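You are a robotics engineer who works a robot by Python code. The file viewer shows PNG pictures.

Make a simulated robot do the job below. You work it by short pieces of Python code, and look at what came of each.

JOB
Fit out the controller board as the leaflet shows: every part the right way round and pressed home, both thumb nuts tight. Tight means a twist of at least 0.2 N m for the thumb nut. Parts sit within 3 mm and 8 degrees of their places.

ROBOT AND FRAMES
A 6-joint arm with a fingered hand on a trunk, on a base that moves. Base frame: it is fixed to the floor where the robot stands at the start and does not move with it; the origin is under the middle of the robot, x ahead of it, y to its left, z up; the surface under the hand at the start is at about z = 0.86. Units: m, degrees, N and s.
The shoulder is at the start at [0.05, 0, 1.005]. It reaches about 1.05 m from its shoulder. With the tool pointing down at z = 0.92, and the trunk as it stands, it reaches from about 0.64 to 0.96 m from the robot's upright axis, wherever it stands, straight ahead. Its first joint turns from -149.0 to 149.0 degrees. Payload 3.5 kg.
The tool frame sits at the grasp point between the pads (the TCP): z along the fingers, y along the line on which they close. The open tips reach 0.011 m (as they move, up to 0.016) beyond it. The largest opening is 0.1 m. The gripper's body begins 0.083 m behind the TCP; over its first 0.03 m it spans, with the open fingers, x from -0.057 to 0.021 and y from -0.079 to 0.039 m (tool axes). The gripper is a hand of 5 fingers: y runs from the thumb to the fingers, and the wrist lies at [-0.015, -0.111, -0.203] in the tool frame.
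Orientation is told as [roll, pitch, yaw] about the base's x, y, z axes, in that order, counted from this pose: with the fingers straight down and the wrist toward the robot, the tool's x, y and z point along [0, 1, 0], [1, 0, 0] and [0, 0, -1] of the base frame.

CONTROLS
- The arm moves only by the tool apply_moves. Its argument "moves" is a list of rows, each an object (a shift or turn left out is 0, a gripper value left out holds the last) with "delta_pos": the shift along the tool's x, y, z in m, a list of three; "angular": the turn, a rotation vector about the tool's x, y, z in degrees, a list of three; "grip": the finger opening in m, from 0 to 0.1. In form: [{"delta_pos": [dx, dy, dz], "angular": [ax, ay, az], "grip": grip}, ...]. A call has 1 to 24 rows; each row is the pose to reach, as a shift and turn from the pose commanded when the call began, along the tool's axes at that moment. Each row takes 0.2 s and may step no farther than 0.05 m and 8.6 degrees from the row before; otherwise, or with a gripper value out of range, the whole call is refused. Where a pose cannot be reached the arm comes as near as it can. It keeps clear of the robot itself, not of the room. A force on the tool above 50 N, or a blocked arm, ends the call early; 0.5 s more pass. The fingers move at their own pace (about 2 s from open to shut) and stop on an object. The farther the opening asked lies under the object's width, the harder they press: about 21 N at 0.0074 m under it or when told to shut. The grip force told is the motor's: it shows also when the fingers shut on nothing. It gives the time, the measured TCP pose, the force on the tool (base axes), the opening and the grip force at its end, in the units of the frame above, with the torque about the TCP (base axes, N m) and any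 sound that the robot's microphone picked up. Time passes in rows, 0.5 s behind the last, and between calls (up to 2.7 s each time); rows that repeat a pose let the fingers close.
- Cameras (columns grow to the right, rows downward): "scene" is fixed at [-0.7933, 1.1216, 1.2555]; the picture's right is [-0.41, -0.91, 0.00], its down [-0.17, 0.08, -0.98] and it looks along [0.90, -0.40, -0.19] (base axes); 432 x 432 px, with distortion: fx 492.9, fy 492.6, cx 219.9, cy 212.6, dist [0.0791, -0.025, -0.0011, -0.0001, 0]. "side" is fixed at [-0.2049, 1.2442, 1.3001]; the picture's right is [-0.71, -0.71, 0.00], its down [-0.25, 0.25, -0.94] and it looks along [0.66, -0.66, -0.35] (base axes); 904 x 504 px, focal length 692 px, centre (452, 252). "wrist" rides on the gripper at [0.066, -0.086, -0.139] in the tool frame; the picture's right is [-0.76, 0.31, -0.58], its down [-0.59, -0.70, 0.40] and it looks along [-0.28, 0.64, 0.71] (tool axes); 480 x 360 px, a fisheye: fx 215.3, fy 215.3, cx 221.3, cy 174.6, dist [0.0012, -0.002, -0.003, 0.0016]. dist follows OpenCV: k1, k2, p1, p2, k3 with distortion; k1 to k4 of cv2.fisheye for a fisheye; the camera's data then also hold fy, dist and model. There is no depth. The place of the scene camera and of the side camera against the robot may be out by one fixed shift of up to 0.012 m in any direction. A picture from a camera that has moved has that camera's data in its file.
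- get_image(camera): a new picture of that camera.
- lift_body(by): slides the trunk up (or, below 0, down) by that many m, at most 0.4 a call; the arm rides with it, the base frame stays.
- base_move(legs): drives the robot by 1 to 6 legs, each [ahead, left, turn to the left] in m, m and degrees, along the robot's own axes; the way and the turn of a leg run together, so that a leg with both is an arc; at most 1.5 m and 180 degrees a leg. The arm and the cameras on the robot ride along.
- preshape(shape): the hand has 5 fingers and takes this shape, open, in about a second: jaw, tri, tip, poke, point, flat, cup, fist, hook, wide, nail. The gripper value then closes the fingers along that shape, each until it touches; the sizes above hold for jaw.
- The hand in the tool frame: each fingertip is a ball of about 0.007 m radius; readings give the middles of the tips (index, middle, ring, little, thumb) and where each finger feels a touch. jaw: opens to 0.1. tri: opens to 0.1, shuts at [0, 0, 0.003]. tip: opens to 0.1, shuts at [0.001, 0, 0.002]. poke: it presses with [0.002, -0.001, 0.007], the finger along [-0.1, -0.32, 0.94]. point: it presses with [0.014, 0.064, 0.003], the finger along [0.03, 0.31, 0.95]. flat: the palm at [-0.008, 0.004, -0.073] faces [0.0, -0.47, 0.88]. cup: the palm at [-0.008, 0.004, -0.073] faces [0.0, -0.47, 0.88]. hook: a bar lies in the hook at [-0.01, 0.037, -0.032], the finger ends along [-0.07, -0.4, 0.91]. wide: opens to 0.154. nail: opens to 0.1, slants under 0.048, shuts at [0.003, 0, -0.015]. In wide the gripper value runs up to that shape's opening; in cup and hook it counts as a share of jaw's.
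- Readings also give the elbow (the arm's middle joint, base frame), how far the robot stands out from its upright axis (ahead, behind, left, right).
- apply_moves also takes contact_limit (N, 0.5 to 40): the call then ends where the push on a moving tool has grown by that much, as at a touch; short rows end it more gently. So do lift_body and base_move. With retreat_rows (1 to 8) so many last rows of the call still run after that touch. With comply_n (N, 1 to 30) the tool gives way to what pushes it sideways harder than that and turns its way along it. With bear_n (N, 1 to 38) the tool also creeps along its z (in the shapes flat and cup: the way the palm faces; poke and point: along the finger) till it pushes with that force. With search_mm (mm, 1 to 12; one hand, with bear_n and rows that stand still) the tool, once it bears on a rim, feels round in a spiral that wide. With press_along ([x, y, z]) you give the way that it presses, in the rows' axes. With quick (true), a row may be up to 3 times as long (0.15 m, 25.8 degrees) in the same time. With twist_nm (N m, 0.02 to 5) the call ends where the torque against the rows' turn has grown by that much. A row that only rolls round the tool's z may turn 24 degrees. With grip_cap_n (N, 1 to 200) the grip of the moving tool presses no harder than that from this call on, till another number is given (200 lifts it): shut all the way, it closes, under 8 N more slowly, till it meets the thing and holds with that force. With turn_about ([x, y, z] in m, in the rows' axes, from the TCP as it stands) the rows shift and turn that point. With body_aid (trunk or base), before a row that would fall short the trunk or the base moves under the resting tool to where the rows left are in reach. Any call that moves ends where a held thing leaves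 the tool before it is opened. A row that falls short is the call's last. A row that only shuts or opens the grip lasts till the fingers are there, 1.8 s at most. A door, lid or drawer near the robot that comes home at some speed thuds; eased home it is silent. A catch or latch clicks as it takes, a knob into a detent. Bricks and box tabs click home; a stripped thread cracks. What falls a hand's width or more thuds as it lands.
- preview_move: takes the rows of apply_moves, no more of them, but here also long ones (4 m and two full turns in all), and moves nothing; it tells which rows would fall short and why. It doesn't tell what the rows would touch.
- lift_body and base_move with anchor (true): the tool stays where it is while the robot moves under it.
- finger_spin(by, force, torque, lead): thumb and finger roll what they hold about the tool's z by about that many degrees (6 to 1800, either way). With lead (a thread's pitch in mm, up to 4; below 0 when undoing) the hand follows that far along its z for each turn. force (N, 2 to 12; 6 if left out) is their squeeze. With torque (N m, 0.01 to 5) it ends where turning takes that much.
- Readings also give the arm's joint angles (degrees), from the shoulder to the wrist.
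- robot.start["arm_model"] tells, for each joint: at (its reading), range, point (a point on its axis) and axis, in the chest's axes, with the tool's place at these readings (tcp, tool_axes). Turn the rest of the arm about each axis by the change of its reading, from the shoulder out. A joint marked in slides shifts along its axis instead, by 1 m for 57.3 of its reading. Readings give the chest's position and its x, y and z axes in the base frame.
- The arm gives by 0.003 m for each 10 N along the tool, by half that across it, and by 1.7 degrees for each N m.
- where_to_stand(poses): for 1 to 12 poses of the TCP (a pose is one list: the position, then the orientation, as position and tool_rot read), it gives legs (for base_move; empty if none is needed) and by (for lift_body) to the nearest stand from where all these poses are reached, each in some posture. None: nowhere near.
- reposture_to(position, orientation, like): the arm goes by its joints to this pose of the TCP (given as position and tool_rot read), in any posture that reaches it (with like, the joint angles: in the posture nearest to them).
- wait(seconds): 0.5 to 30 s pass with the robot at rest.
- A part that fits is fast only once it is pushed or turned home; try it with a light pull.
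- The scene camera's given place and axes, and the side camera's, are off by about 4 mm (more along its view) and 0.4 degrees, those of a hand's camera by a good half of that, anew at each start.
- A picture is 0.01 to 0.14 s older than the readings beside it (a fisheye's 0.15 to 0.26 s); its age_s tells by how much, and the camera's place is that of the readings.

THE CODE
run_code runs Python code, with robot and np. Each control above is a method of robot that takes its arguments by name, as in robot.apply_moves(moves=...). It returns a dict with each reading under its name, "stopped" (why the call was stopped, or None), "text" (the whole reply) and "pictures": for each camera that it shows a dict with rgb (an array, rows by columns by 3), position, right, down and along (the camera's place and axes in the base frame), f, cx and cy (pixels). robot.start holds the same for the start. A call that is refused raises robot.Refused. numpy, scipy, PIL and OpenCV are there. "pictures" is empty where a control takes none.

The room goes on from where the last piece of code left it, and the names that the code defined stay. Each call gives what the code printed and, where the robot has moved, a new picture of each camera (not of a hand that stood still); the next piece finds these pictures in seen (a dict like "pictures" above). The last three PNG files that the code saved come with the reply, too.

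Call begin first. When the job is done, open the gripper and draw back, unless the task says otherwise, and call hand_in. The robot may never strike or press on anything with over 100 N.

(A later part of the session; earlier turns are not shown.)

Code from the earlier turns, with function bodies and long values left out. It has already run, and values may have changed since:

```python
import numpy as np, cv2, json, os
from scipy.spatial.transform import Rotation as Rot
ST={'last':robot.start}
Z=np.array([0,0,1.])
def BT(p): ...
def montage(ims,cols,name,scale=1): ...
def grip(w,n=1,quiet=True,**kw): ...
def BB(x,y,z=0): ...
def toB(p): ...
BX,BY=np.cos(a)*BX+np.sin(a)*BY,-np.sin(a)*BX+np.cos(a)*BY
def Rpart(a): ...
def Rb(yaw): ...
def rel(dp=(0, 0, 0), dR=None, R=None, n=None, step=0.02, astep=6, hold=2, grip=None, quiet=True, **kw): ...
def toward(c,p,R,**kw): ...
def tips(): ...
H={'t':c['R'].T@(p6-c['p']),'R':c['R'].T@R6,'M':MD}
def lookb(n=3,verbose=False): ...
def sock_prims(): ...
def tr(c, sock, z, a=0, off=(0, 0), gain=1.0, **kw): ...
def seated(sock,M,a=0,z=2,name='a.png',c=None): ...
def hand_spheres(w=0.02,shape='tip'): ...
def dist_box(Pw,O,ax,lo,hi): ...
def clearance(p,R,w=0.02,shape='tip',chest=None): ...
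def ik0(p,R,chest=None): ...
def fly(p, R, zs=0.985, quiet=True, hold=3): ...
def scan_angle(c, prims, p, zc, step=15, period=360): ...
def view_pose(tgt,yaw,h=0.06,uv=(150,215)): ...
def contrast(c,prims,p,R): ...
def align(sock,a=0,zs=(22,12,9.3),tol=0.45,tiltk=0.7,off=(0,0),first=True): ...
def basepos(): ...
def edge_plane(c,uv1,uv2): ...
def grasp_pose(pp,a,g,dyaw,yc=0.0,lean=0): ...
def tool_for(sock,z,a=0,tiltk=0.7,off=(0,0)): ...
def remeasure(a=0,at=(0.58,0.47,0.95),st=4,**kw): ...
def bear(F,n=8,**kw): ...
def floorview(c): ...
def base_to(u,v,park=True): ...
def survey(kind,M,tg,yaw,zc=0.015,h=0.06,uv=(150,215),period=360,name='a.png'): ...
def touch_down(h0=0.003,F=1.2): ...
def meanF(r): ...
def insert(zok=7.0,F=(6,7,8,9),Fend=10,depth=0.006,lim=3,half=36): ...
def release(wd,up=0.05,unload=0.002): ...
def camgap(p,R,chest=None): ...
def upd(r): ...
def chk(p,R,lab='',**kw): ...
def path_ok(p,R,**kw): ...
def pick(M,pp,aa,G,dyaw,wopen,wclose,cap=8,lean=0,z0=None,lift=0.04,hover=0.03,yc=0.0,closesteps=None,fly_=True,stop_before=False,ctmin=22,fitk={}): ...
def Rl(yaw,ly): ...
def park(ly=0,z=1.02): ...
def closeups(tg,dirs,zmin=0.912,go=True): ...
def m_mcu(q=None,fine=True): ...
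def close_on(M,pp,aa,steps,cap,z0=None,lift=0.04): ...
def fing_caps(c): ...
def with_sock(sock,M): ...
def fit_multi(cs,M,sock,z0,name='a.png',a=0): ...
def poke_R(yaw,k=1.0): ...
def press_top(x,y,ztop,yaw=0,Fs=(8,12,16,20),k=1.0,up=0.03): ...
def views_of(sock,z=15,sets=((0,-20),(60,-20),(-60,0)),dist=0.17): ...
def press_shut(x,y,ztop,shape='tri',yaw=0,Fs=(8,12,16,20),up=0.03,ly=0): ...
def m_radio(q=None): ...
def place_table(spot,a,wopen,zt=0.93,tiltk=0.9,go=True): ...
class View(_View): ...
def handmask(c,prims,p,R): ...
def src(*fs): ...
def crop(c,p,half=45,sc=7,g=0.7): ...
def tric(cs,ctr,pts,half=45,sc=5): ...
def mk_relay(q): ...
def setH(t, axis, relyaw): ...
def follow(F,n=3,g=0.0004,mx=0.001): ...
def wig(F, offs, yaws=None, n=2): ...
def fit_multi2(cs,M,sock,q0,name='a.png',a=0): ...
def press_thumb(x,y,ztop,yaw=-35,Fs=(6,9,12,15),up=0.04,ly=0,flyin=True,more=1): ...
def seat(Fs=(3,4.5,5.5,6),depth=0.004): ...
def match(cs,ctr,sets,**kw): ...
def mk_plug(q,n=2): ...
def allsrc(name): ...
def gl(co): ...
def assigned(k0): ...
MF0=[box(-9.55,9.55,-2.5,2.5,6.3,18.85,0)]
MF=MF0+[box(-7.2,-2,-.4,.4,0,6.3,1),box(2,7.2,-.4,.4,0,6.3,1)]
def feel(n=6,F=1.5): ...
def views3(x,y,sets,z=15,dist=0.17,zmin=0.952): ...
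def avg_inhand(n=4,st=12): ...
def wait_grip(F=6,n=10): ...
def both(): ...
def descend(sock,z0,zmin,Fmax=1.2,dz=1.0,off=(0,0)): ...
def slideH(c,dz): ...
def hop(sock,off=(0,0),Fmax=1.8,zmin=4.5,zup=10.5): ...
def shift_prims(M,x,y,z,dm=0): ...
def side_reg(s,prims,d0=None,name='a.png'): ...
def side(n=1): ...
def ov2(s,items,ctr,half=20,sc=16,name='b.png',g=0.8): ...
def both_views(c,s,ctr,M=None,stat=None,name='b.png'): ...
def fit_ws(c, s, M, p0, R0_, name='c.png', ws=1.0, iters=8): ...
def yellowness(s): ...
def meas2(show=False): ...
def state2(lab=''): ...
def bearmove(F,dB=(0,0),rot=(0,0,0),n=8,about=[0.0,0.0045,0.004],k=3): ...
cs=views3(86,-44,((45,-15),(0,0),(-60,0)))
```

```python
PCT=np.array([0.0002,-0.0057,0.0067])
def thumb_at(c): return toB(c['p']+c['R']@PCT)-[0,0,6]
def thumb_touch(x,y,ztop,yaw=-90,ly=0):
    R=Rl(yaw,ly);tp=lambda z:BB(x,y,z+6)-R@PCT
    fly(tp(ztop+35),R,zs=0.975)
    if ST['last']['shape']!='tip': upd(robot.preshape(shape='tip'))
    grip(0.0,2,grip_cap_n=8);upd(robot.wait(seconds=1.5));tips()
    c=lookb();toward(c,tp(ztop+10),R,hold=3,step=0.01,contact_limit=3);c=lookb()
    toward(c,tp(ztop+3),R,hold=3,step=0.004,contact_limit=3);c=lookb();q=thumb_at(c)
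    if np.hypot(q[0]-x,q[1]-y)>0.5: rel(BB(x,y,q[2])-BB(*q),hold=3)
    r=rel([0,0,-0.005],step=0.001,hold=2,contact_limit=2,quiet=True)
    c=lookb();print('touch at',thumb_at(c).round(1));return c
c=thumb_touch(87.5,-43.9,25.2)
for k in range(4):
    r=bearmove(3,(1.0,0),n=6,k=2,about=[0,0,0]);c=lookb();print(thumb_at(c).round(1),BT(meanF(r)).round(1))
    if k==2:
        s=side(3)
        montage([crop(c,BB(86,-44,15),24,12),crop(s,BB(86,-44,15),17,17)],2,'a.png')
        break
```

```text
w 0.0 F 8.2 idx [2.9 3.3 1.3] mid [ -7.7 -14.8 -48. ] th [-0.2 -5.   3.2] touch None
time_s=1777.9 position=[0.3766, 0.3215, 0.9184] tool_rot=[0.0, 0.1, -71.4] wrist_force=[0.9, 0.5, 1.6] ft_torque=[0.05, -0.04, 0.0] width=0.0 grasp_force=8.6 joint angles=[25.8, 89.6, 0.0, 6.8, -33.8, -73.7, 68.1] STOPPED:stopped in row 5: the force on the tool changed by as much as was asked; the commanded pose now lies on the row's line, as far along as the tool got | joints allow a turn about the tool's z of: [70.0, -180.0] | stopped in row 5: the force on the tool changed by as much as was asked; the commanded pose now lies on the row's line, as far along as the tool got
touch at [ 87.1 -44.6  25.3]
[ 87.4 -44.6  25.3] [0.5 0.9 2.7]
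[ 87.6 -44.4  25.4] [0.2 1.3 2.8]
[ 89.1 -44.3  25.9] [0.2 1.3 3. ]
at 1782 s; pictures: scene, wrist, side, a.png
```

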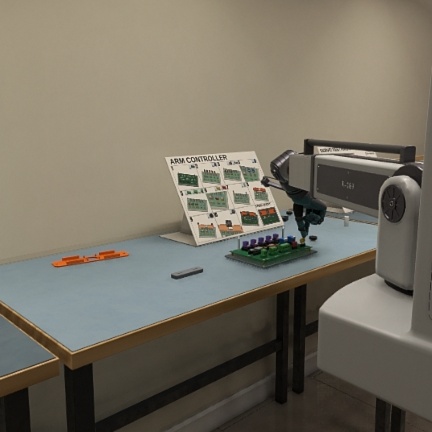

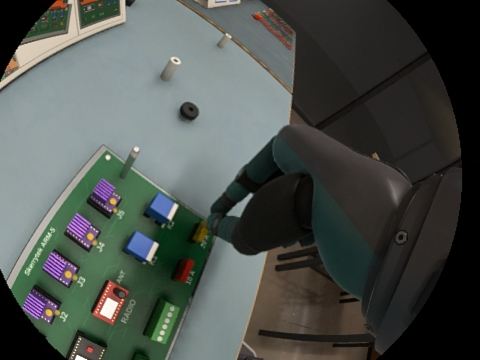

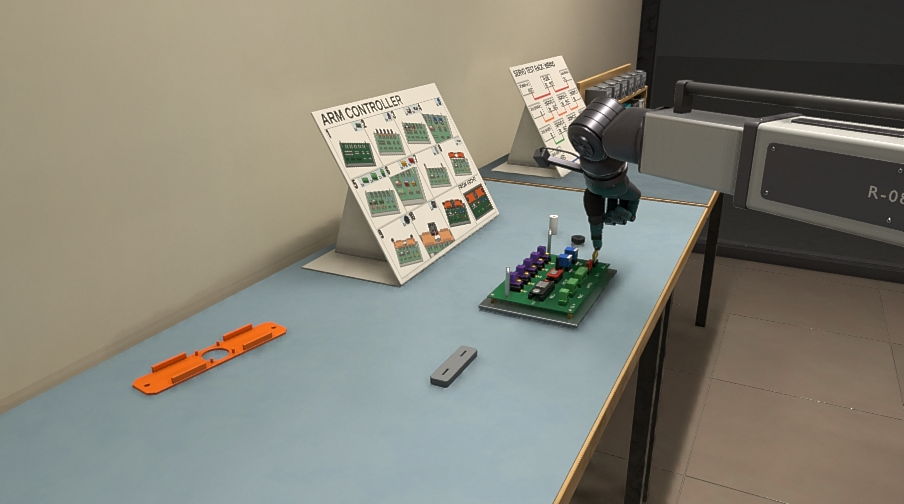

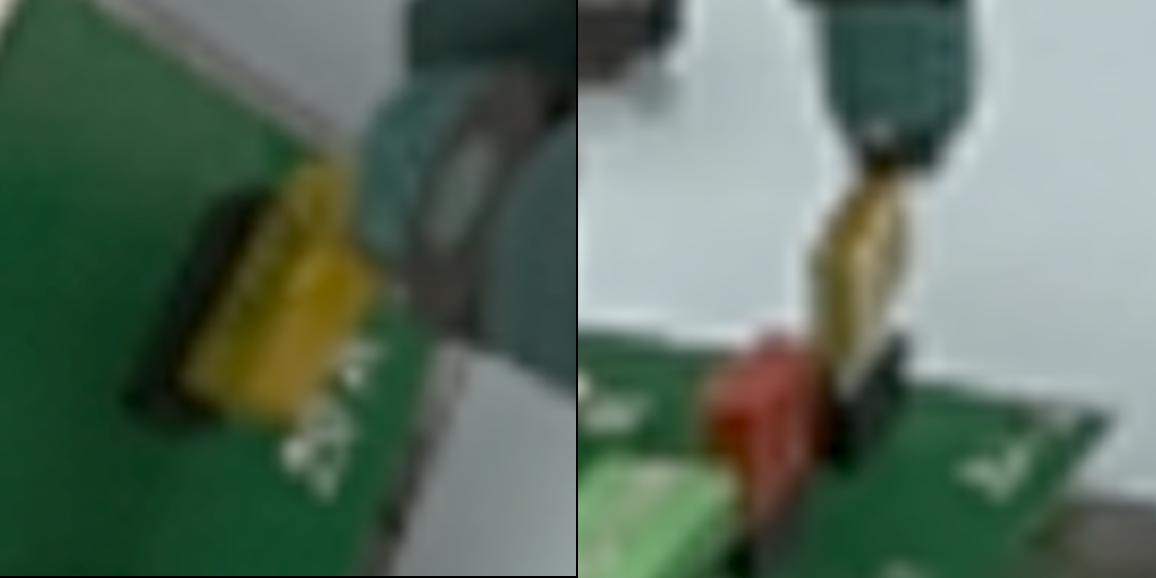

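```python
for F,dx in ((6,0),(8,0.7),(10,0.5)):
    r=bearmove(F,(dx,0),n=10,k=6,about=[0,0,0]);c=lookb();q=thumb_at(c);print(F,q.round(1),BT(meanF(r)).round(1))
    if q[2]<24.3: break
s=side(3)
montage([crop(c,BB(86,-44,15),24,12),crop(s,BB(86,-44,15),17,17)],2,'a.png');tips()
```

```text
6 [ 89.1 -44.   25.7] [0.5 1.6 5.8]
8 [ 89.7 -44.2  25.8] [0.8 2.6 7.8]
10 [ 89.8 -44.4  25.7] [1.1 3.  9.8]
  w 0.0 F 7.9 idx [2.9 3.3 1.3] mid [ -7.7 -14.8 -48. ] th [-0.2 -5.   3.2] touch [None, None, None, None, [1.9, -4.0, 7.0]]
at 1789 s; pictures: scene, wrist, side, a.png
```

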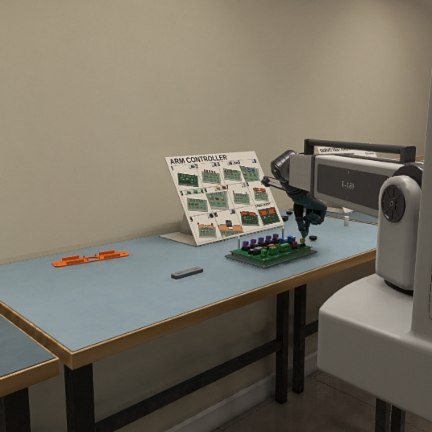

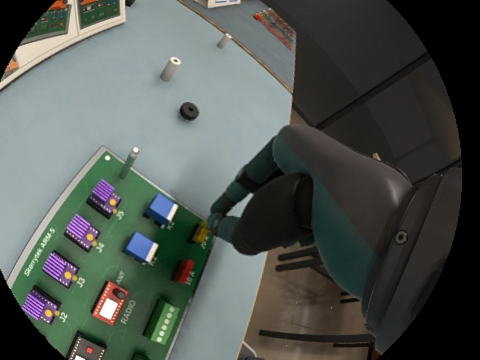

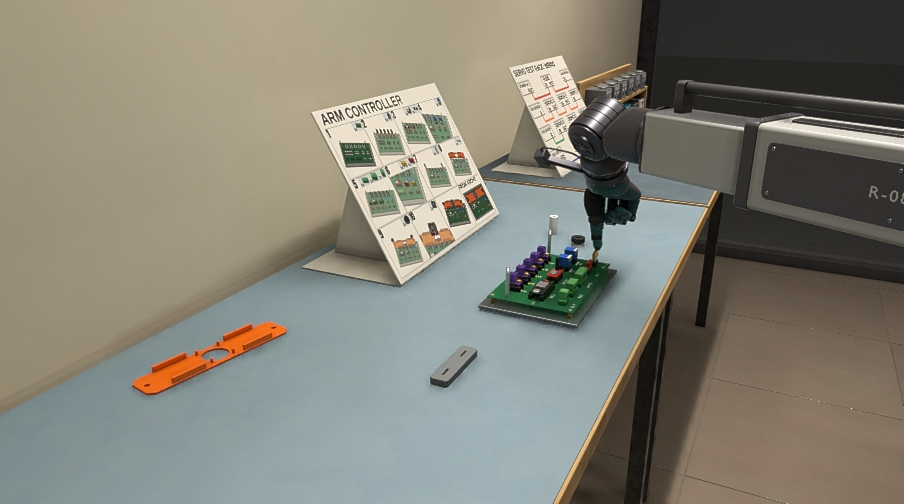

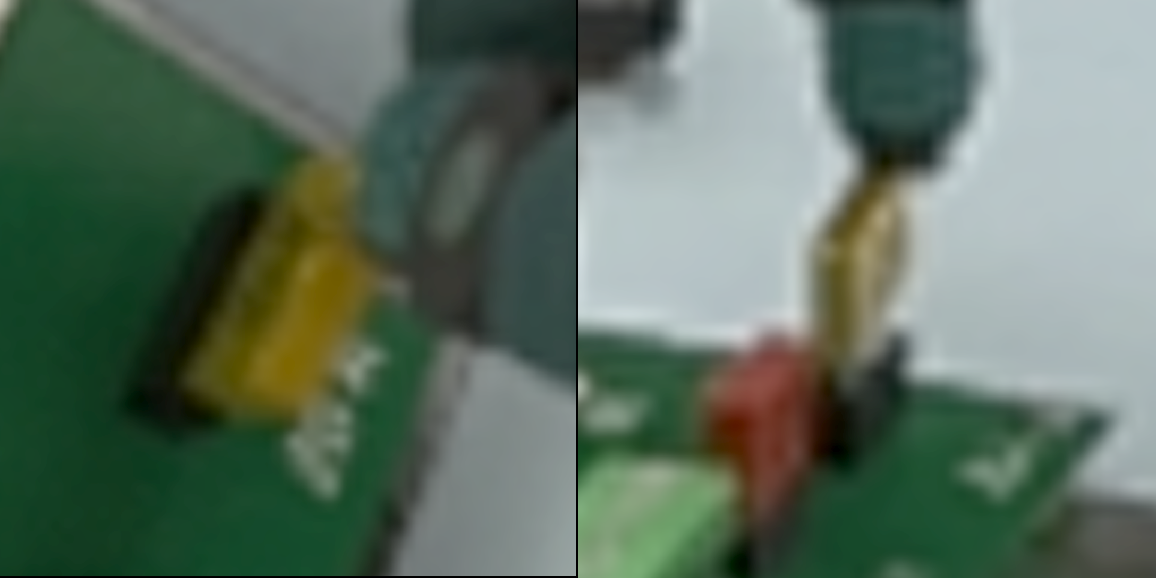

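```python
rel([0,0,0.008],step=0.002,hold=0);rel([0,0,0.04],hold=3)
cs=views3(86,-44,((45,-15),(0,0),(-60,0)))
q=fit_multi2(cs,MF,'20A',[1.2,0.5,5.8,0,-9,0])
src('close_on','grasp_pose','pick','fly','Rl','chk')
```

```text
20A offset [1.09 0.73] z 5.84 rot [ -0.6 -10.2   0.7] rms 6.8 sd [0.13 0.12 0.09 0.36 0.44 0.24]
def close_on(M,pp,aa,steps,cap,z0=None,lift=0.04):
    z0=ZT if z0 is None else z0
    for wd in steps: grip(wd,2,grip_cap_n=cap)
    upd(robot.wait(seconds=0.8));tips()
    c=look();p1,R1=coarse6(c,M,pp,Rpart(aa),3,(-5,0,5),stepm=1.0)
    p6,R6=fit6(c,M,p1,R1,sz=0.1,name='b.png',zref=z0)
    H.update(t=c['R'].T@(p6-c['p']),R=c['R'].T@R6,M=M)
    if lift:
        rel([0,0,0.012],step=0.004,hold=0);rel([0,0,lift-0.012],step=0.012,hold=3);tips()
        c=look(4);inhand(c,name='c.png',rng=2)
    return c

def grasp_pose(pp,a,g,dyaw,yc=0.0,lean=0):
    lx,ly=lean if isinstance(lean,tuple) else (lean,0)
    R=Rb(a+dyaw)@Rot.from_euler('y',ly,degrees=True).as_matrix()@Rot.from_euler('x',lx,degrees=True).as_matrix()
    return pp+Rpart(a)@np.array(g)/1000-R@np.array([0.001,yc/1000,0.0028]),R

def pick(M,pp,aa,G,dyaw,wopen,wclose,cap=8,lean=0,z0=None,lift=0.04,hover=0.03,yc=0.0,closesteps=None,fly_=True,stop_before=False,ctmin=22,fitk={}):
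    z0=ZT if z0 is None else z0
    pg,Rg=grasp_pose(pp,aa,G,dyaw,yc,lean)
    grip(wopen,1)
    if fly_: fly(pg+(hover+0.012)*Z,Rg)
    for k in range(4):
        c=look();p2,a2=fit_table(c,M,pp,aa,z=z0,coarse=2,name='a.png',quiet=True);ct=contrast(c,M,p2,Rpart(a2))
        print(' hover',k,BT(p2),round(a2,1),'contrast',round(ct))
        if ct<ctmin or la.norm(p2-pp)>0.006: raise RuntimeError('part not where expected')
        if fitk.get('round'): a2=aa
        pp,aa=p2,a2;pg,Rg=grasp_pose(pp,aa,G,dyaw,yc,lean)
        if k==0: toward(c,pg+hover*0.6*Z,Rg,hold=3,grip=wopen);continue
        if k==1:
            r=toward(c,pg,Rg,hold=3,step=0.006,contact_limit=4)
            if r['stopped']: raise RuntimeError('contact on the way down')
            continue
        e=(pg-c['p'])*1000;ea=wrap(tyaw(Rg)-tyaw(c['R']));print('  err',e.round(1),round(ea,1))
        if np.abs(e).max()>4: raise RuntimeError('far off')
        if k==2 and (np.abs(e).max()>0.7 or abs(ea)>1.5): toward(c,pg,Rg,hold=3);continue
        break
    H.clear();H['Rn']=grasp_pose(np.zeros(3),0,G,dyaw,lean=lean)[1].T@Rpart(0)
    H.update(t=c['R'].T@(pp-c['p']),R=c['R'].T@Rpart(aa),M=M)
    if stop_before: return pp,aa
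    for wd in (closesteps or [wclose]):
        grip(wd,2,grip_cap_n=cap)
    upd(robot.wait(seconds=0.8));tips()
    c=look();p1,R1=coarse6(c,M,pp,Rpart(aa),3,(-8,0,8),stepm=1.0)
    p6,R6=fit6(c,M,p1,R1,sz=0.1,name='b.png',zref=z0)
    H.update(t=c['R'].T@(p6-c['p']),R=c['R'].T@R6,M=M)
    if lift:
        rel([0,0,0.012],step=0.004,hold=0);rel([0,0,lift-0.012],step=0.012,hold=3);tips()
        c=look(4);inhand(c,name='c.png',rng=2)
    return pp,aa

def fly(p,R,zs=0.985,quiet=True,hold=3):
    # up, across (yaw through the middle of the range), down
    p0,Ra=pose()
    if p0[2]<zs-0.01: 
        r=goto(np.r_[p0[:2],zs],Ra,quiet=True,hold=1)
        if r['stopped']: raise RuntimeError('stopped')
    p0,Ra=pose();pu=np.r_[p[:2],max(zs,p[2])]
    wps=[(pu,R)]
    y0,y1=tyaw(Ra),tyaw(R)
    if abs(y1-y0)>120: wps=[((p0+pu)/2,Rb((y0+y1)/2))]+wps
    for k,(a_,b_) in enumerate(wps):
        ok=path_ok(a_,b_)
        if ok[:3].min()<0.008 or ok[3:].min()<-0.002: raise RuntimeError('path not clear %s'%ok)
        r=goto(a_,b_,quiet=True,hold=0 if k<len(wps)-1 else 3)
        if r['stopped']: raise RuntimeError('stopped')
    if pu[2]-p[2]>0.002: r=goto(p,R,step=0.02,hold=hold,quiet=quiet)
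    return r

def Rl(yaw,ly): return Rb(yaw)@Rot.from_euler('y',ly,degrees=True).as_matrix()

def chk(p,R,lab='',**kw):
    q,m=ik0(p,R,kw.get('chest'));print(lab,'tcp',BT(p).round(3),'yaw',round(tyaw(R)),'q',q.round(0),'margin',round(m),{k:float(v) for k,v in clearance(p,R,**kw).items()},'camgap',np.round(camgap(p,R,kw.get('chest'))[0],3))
at 1806 s; pictures: scene, wrist, side, a.png
```

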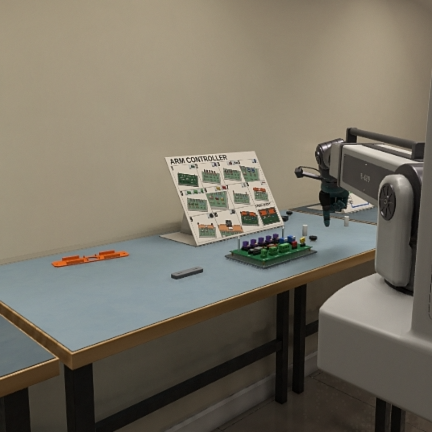

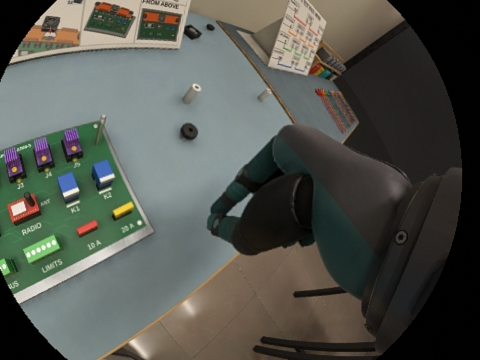

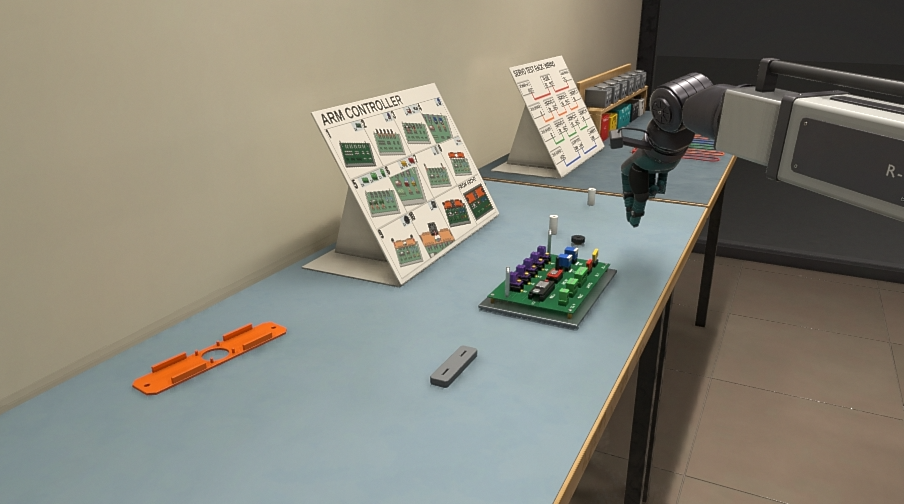

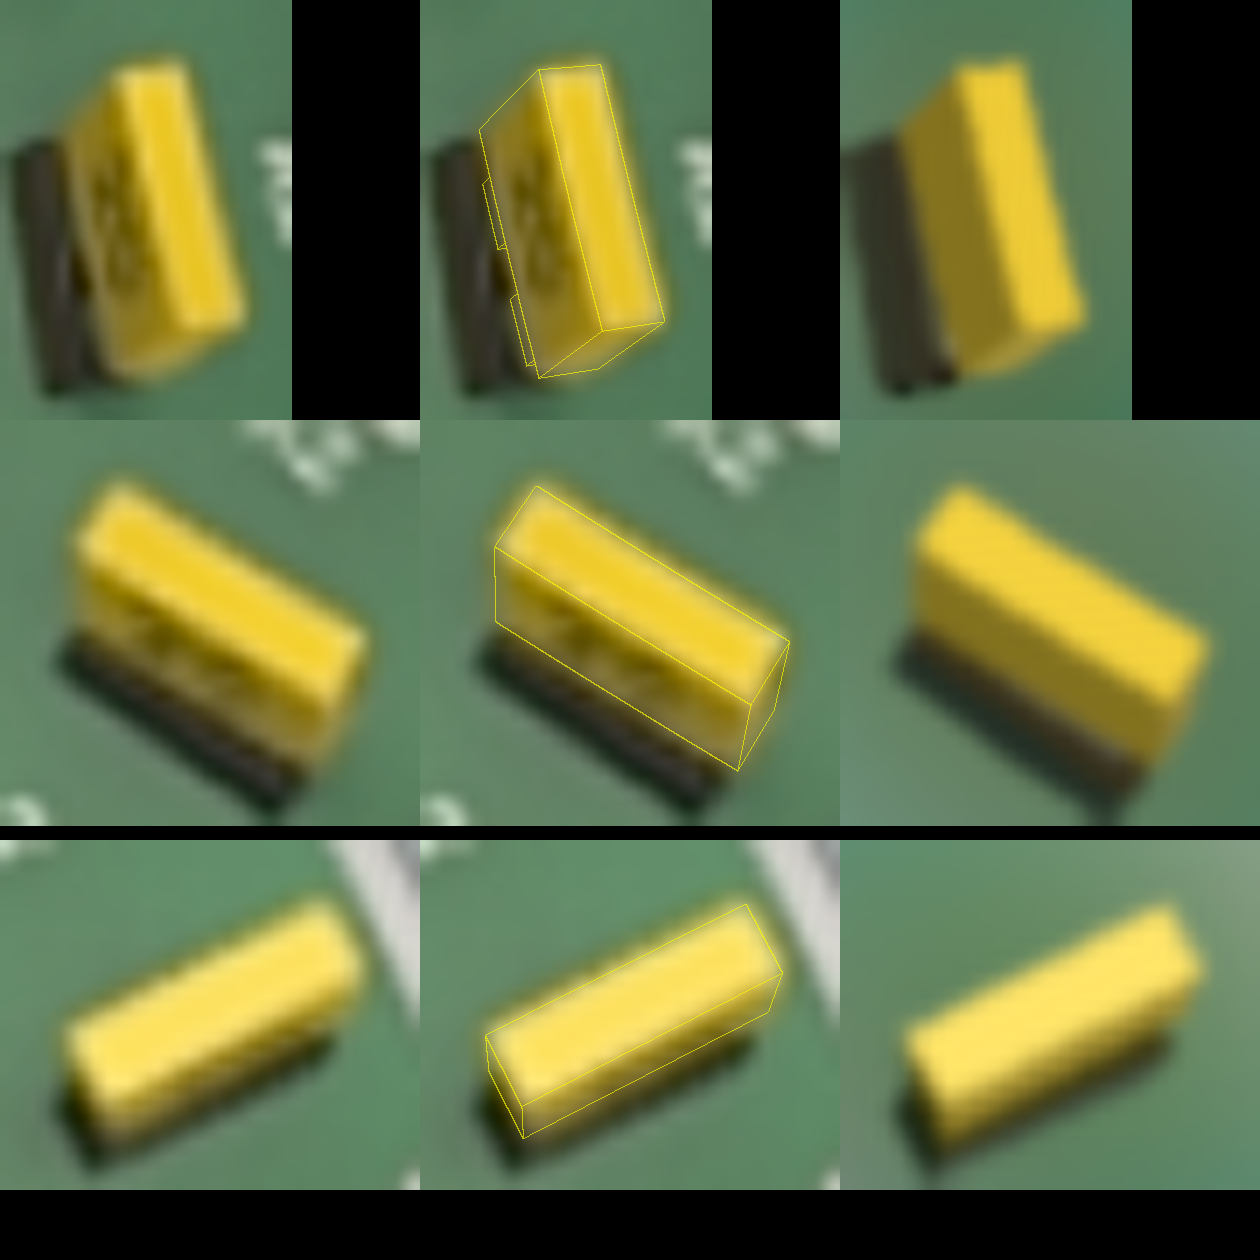

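```python
qr=fit_multi2(cs,MF,'10A',[0,0,1.3,0,0,0],name='b.png')
Rg=Rot.from_rotvec(-10*BY,degrees=True).as_matrix()@Rb(-90)
Rf=Rot.from_rotvec(q[3]*BX+q[4]*BY+q[5]*Z,degrees=True).as_matrix()@Rpart(0);pf=BB(86+q[0],-44+q[1],q[2])
pg=pf+Rf@np.array([0,0,0.0158])-Rg@np.array([0.0005,0,0.0047])
print(toB(pg));chk(pg,Rg,'grip',shape='tip',w=0.025)
chk(pg,Rb(-90),'vert',shape='tip',w=0.025)
```

```text
10A offset [0.03 1.61] z 1.54 rot [ 4.5 -2.3  0.4] rms 5.1 sd [0.09 0.15 0.11 0.44 0.25 0.22]
[ 83.482  -43.6368  26.0211]
grip tcp [0.461 0.194 0.906] yaw -90 q [ 22.  86.   0.   6. -46. -71.  77.] margin 44 {'leaf': 0.221, 'wall': 0.4, 'stud': 0.073} camgap 0.11
vert tcp [0.461 0.194 0.906] yaw -90 q [ 25.  89.   0.   7. -34. -73.  69.] margin 42 {'leaf': 0.229, 'wall': 0.4, 'stud': 0.0729} camgap 0.11
at 1806 s; pictures: b.png
```

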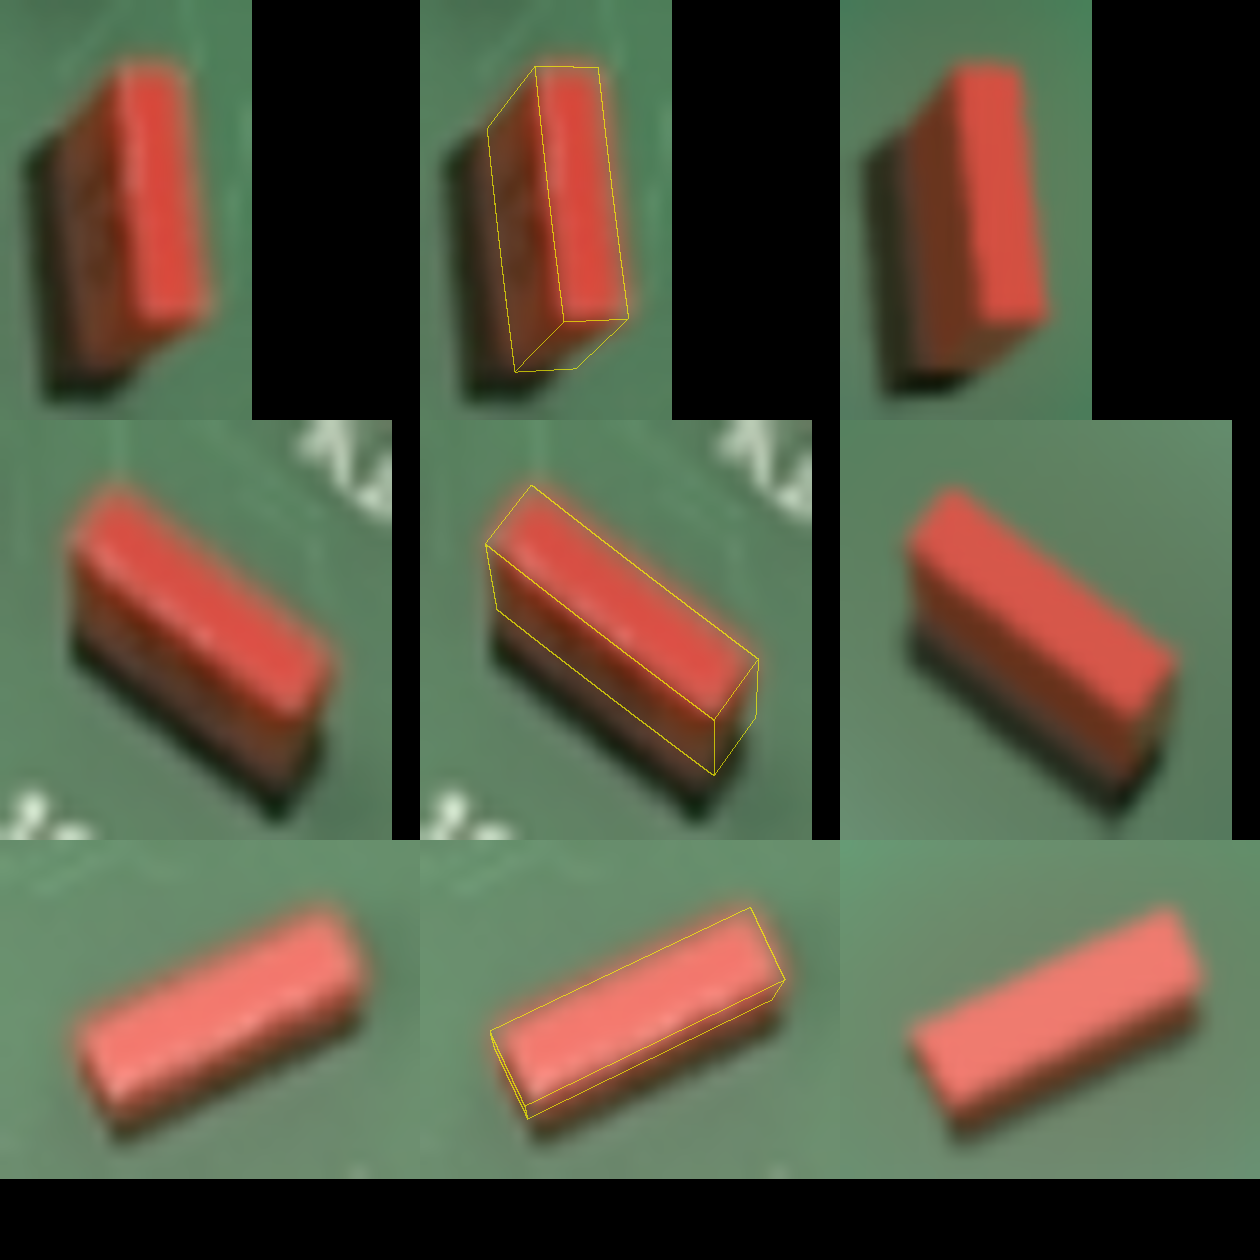

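```python
Rg=Rot.from_rotvec(-8*BY,degrees=True).as_matrix()@Rb(-90)
ax=-Rg[:,2]
top=BB(83.75,-43.3,24.4)
pg=top-ax*0.0033-Rg@np.array([0.0005,0,0.0047])
grip(0.025,2,grip_cap_n=8);upd(robot.wait(seconds=1));tips()
fly(pg+ax*0.04,Rg,zs=0.975)
c=lookb();toward(c,pg+ax*0.018,Rg,hold=3,step=0.008,contact_limit=3)
c=lookb();toward(c,pg+ax*0.012,Rg,hold=3,step=0.004,contact_limit=3)
c=lookb();print((c['R'].T@(pg-c['p'])*1000).round(1))
r=toward(c,pg,Rg,hold=3,step=0.002,contact_limit=2)
c=lookb();print((c['R'].T@(pg-c['p'])*1000).round(1));tips()
s=side(3)
montage([crop(c,BB(86,-44,15),34,9),crop(s,BB(86,-44,15),20,15)],2,'a.png')
```

```text
w 0.0242 F 0.0 idx [-0.5 20.3  4.3] mid [ -7.9 -11.7 -33. ] th [ -1.1 -21.3   2.9] touch None
[ 0.1 -1.  11.8]
time_s=1816.5 position=[0.3753, 0.3305, 0.9084] tool_rot=[0.2, -7.8, -71.3] wrist_force=[0.4, -0.4, 0.5] ft_torque=[-0.01, 0.0, 0.0] width=0.0231 grasp_force=0.1 joint angles=[22.6, 86.9, 0.0, 6.1, -42.8, -71.1, 74.8] STOPPED:stopped in row 7: the force on the tool changed by as much as was asked; the commanded pose now lies on the row's line, as far along as the tool got | touch: [-, -, -, -, [0.0, -0.0283, 0.0028]] | joints allow a turn about the tool's z of: [80.0, -200.0] | stopped in row 7: the force on the tool changed by as much as was asked; the commanded pose now lies on the row's line, as far along as the tool got
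[-1.4 -1.   2. ]
  w 0.0231 F 0.1 idx [-0.5 20.3  4.3] mid [ -7.9 -11.7 -33. ] th [  0.3 -19.1   2.9] touch [None, None, None, None, [0.0, -28.3, 2.8]]
at 1816 s; pictures: scene, wrist, side, a.png
```

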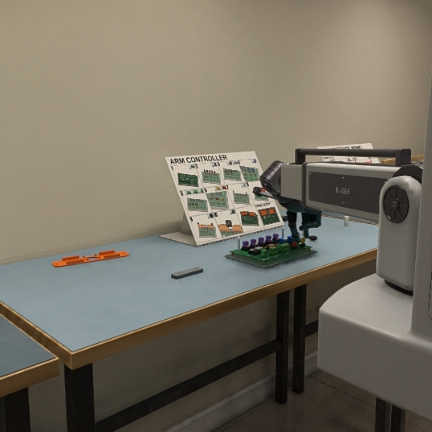

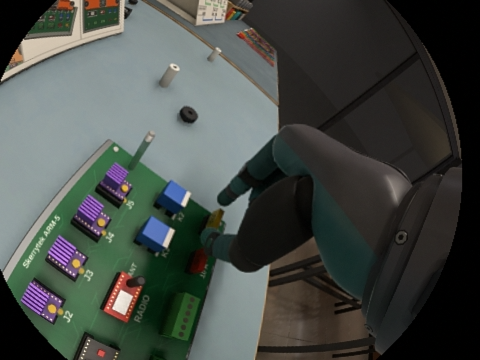

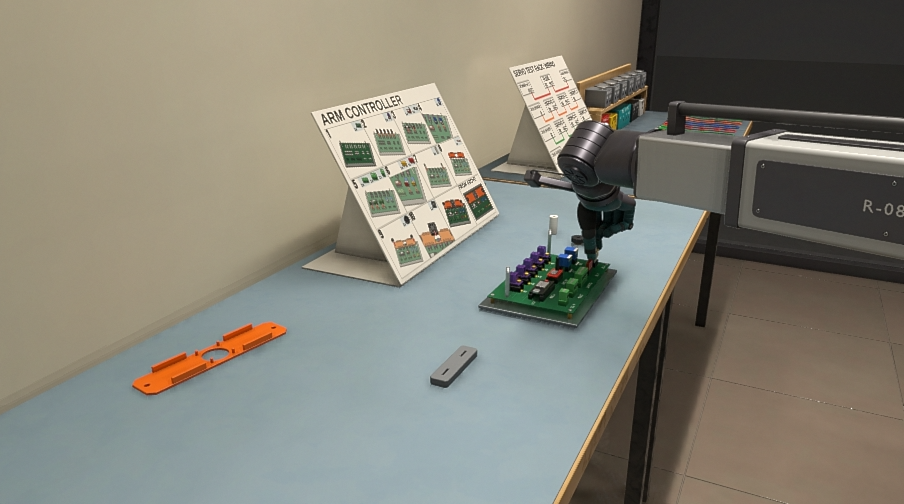

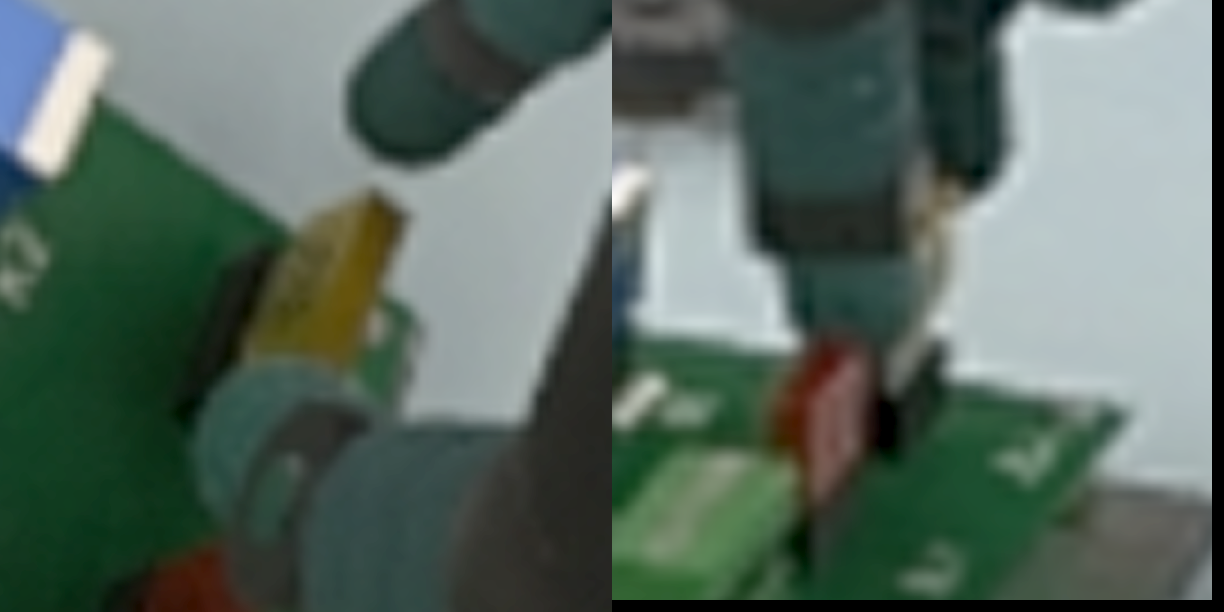

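```python
grip(0.0215,2,grip_cap_n=8);upd(robot.wait(seconds=0.6));tips()
c=lookb();e=c['R'].T@(pg-c['p']);print((e*1000).round(1))
r=rel(c['R']@np.array([e[0],e[1]+0.001,e[2]]),R=c['R'],step=0.001,hold=3,contact_limit=3)
c=lookb();print((c['R'].T@(pg-c['p'])*1000).round(1));tips()
s=side(3)
montage([crop(c,BB(86,-44,15),34,9),crop(s,BB(86,-44,15),20,15)],2,'a.png')
```

```text
w 0.0203 F 0.1 idx [-0.5 17.5  4.1] mid [ -7.9 -11.7 -33. ] th [ -0.5 -18.8   2.8] touch [None, None, None, None, [-0.6, -27.8, 2.5]]
[-1.5 -0.2  2.2]
[ 0.2 -1.1  0.2]
  w 0.0212 F 0.0 idx [-0.5 17.5  4.1] mid [ -7.9 -11.7 -33. ] th [  0.5 -18.3   2.5] touch [None, None, None, None, [0.6, -23.7, 2.3]]
at 1819 s; pictures: scene, wrist, side, a.png
```

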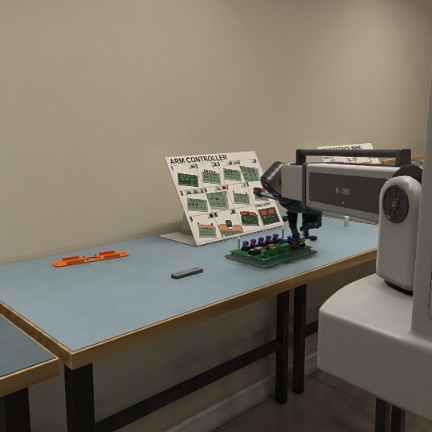

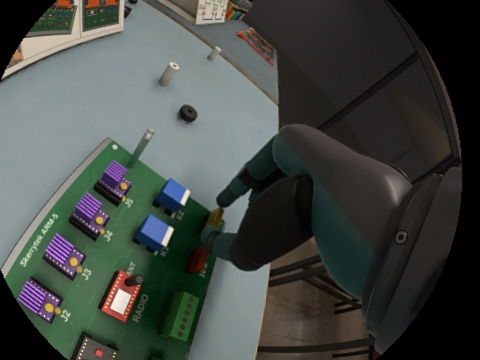

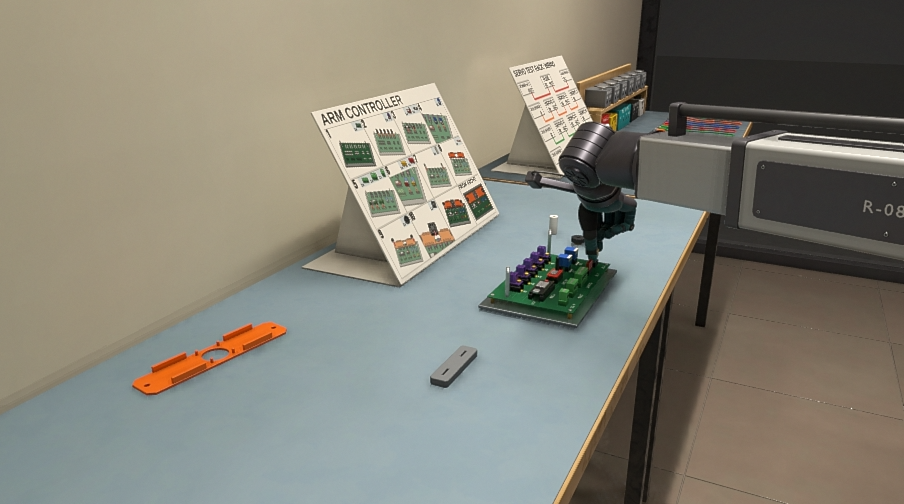

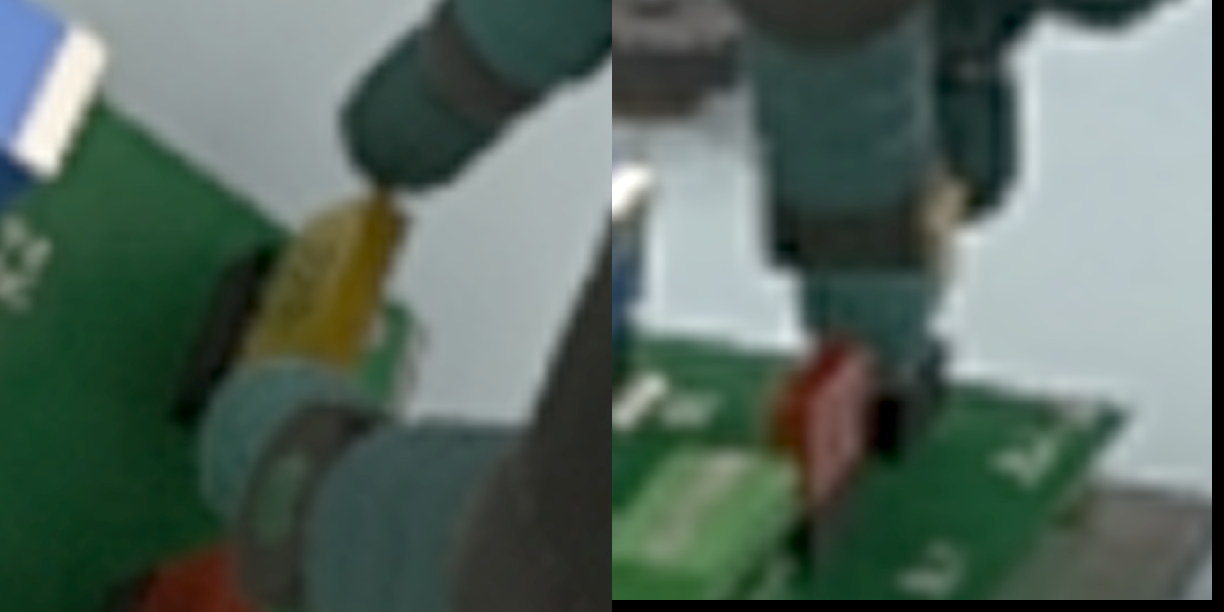

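```python
grip(0.018,2,grip_cap_n=7);tips()
grip(0.011,2,grip_cap_n=7);r=upd(robot.wait(seconds=1.0));tips();print(BT(meanF(r)).round(1))
c=lookb(4);s=side(3)
p6,R6=fit_ws(yellowness(c),yellowness(s),MF0,pf,Rf)
montage([crop(c,BB(86,-44,15),34,9),crop(s,BB(86,-44,15),20,15)],2,'a.png')
```

```text
w 0.0227 F 7.0 idx [ 1.5 13.8  3. ] mid [ -7.7 -15.1 -40.7] th [  0.4 -16.9   1.9] touch [[0.9, 7.8, 2.9], None, None, None, [0.0, -10.5, 2.5]]
  w 0.0224 F 6.6 idx [ 1.5 13.8  3. ] mid [ -9.4 -16.4 -49. ] th [  0.4 -16.9   1.9] touch [[0.7, 8.0, 3.2], None, None, None, [-0.4, -9.9, 2.2]]
[-0.2  0.5  0.1]
at [ 85.31 -44.05   6.78] a 2.7 tilt [-12.4   5.7] tool [-0.2 -1.8 18.9] rms 4.2
at 1822 s; pictures: scene, wrist, side, c.png, a.png
```

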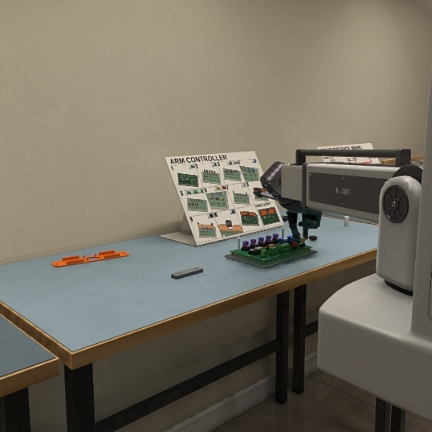

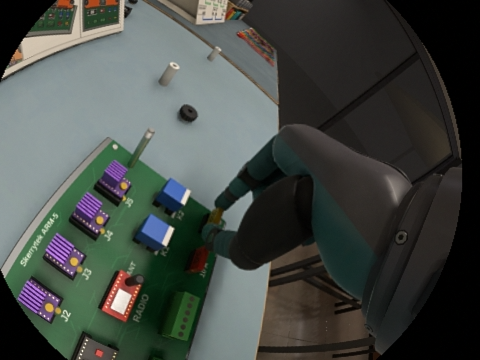

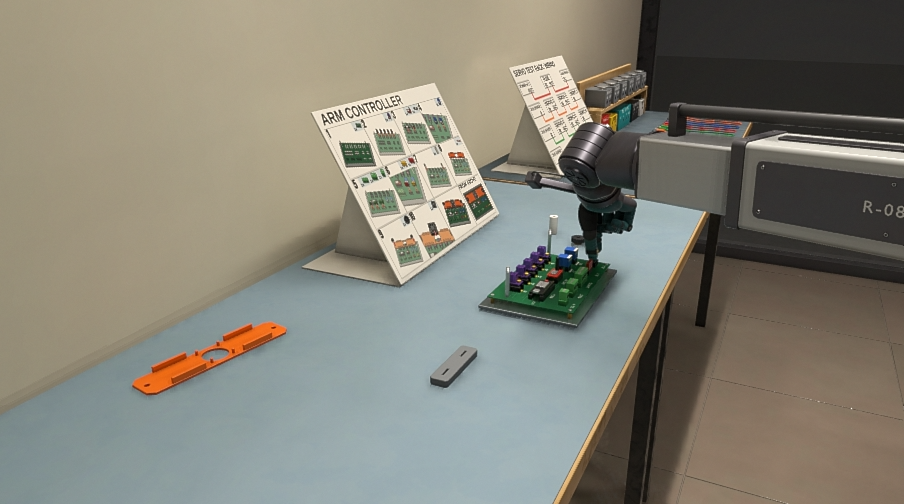

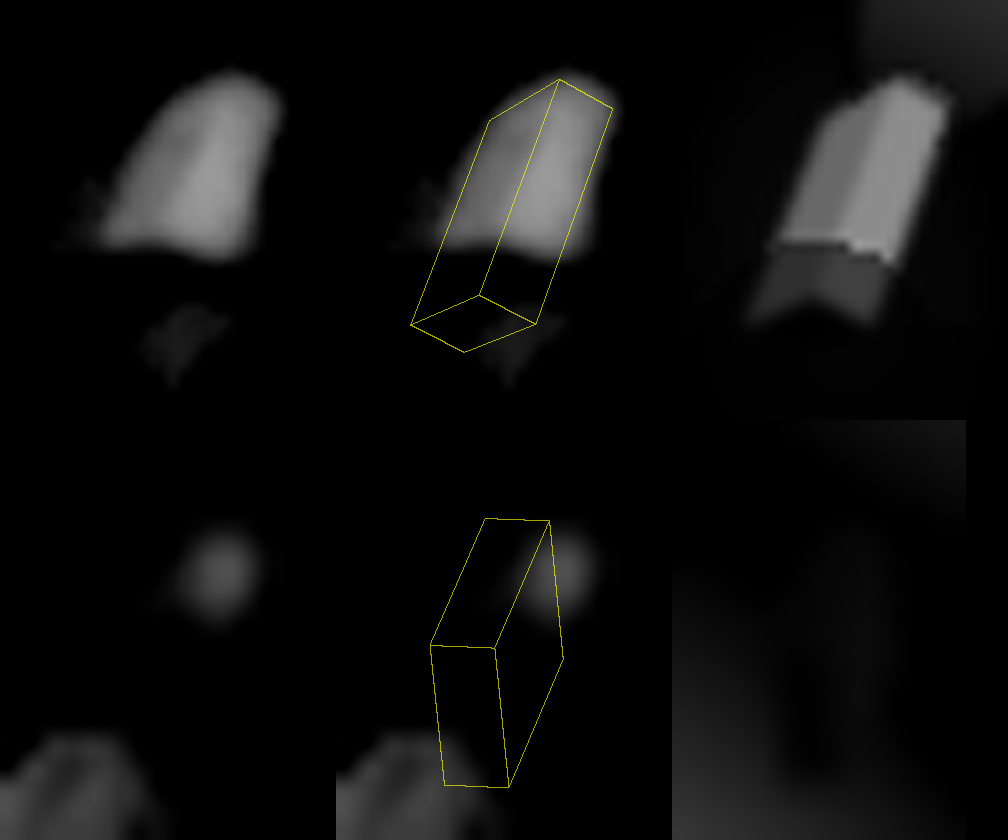

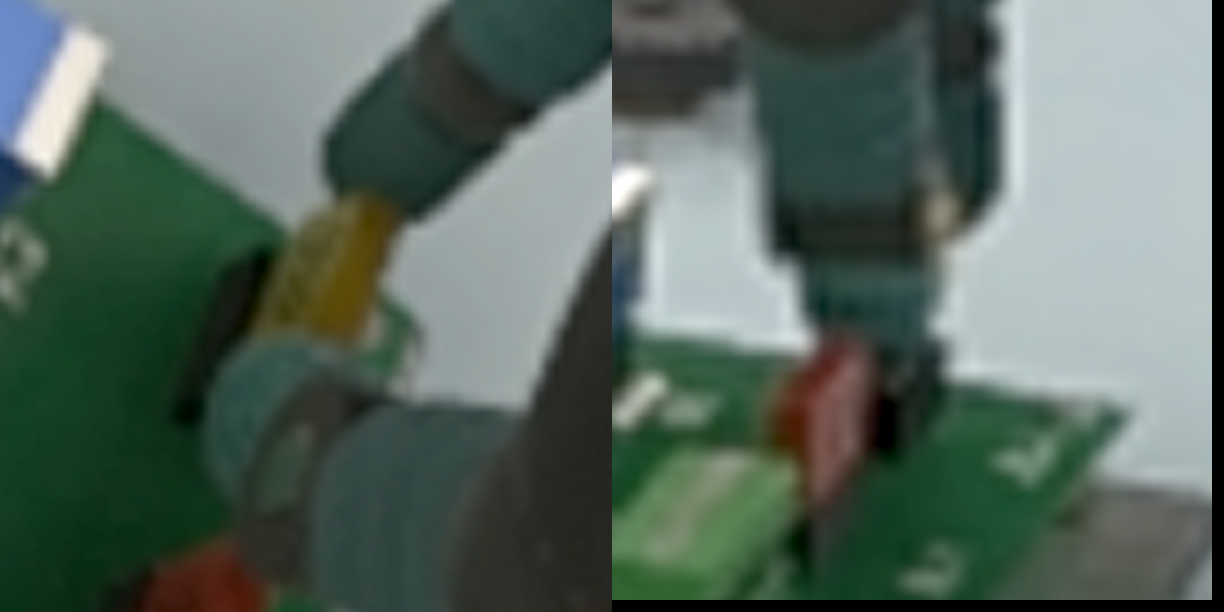

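```python
GP=np.array([0.0002,-0.001,0.0047])
def gp(c): return toB(c['p']+c['R']@GP)
print(gp(c).round(2), np.degrees([-c['R'][:,2]@BX,-c['R'][:,2]@BY]).round(1))
dR=Rot.from_rotvec(10*BY,degrees=True).as_matrix();Rn=dR@c['R']
pn=BB(85.3,-43.6,22.4)-Rn@GP
r=toward(c,pn,Rn,n=6,hold=3,contact_limit=5)
r=upd(robot.wait(seconds=0.8));c=lookb(4);print(gp(c).round(2),BT(meanF(r)).round(1));tips()
s=side(3)
montage([crop(c,BB(86,-44,15),34,9),crop(s,BB(86,-44,15),20,15)],2,'a.png')
```

```text
[ 84.13 -43.69  20.92] [-7.8 -0.2]
[ 85.46 -43.39  23.19] [-0.3 -0.6 -0.1]
  w 0.0227 F 6.9 idx [ 0.4 13.8  3.6] mid [ -9.4 -16.4 -49. ] th [  0.4 -16.9   1.9] touch [[0.6, 9.2, 3.5], None, None, None, [1.5, -10.9, 1.5]]
at 1825 s; pictures: scene, wrist, side, a.png
```

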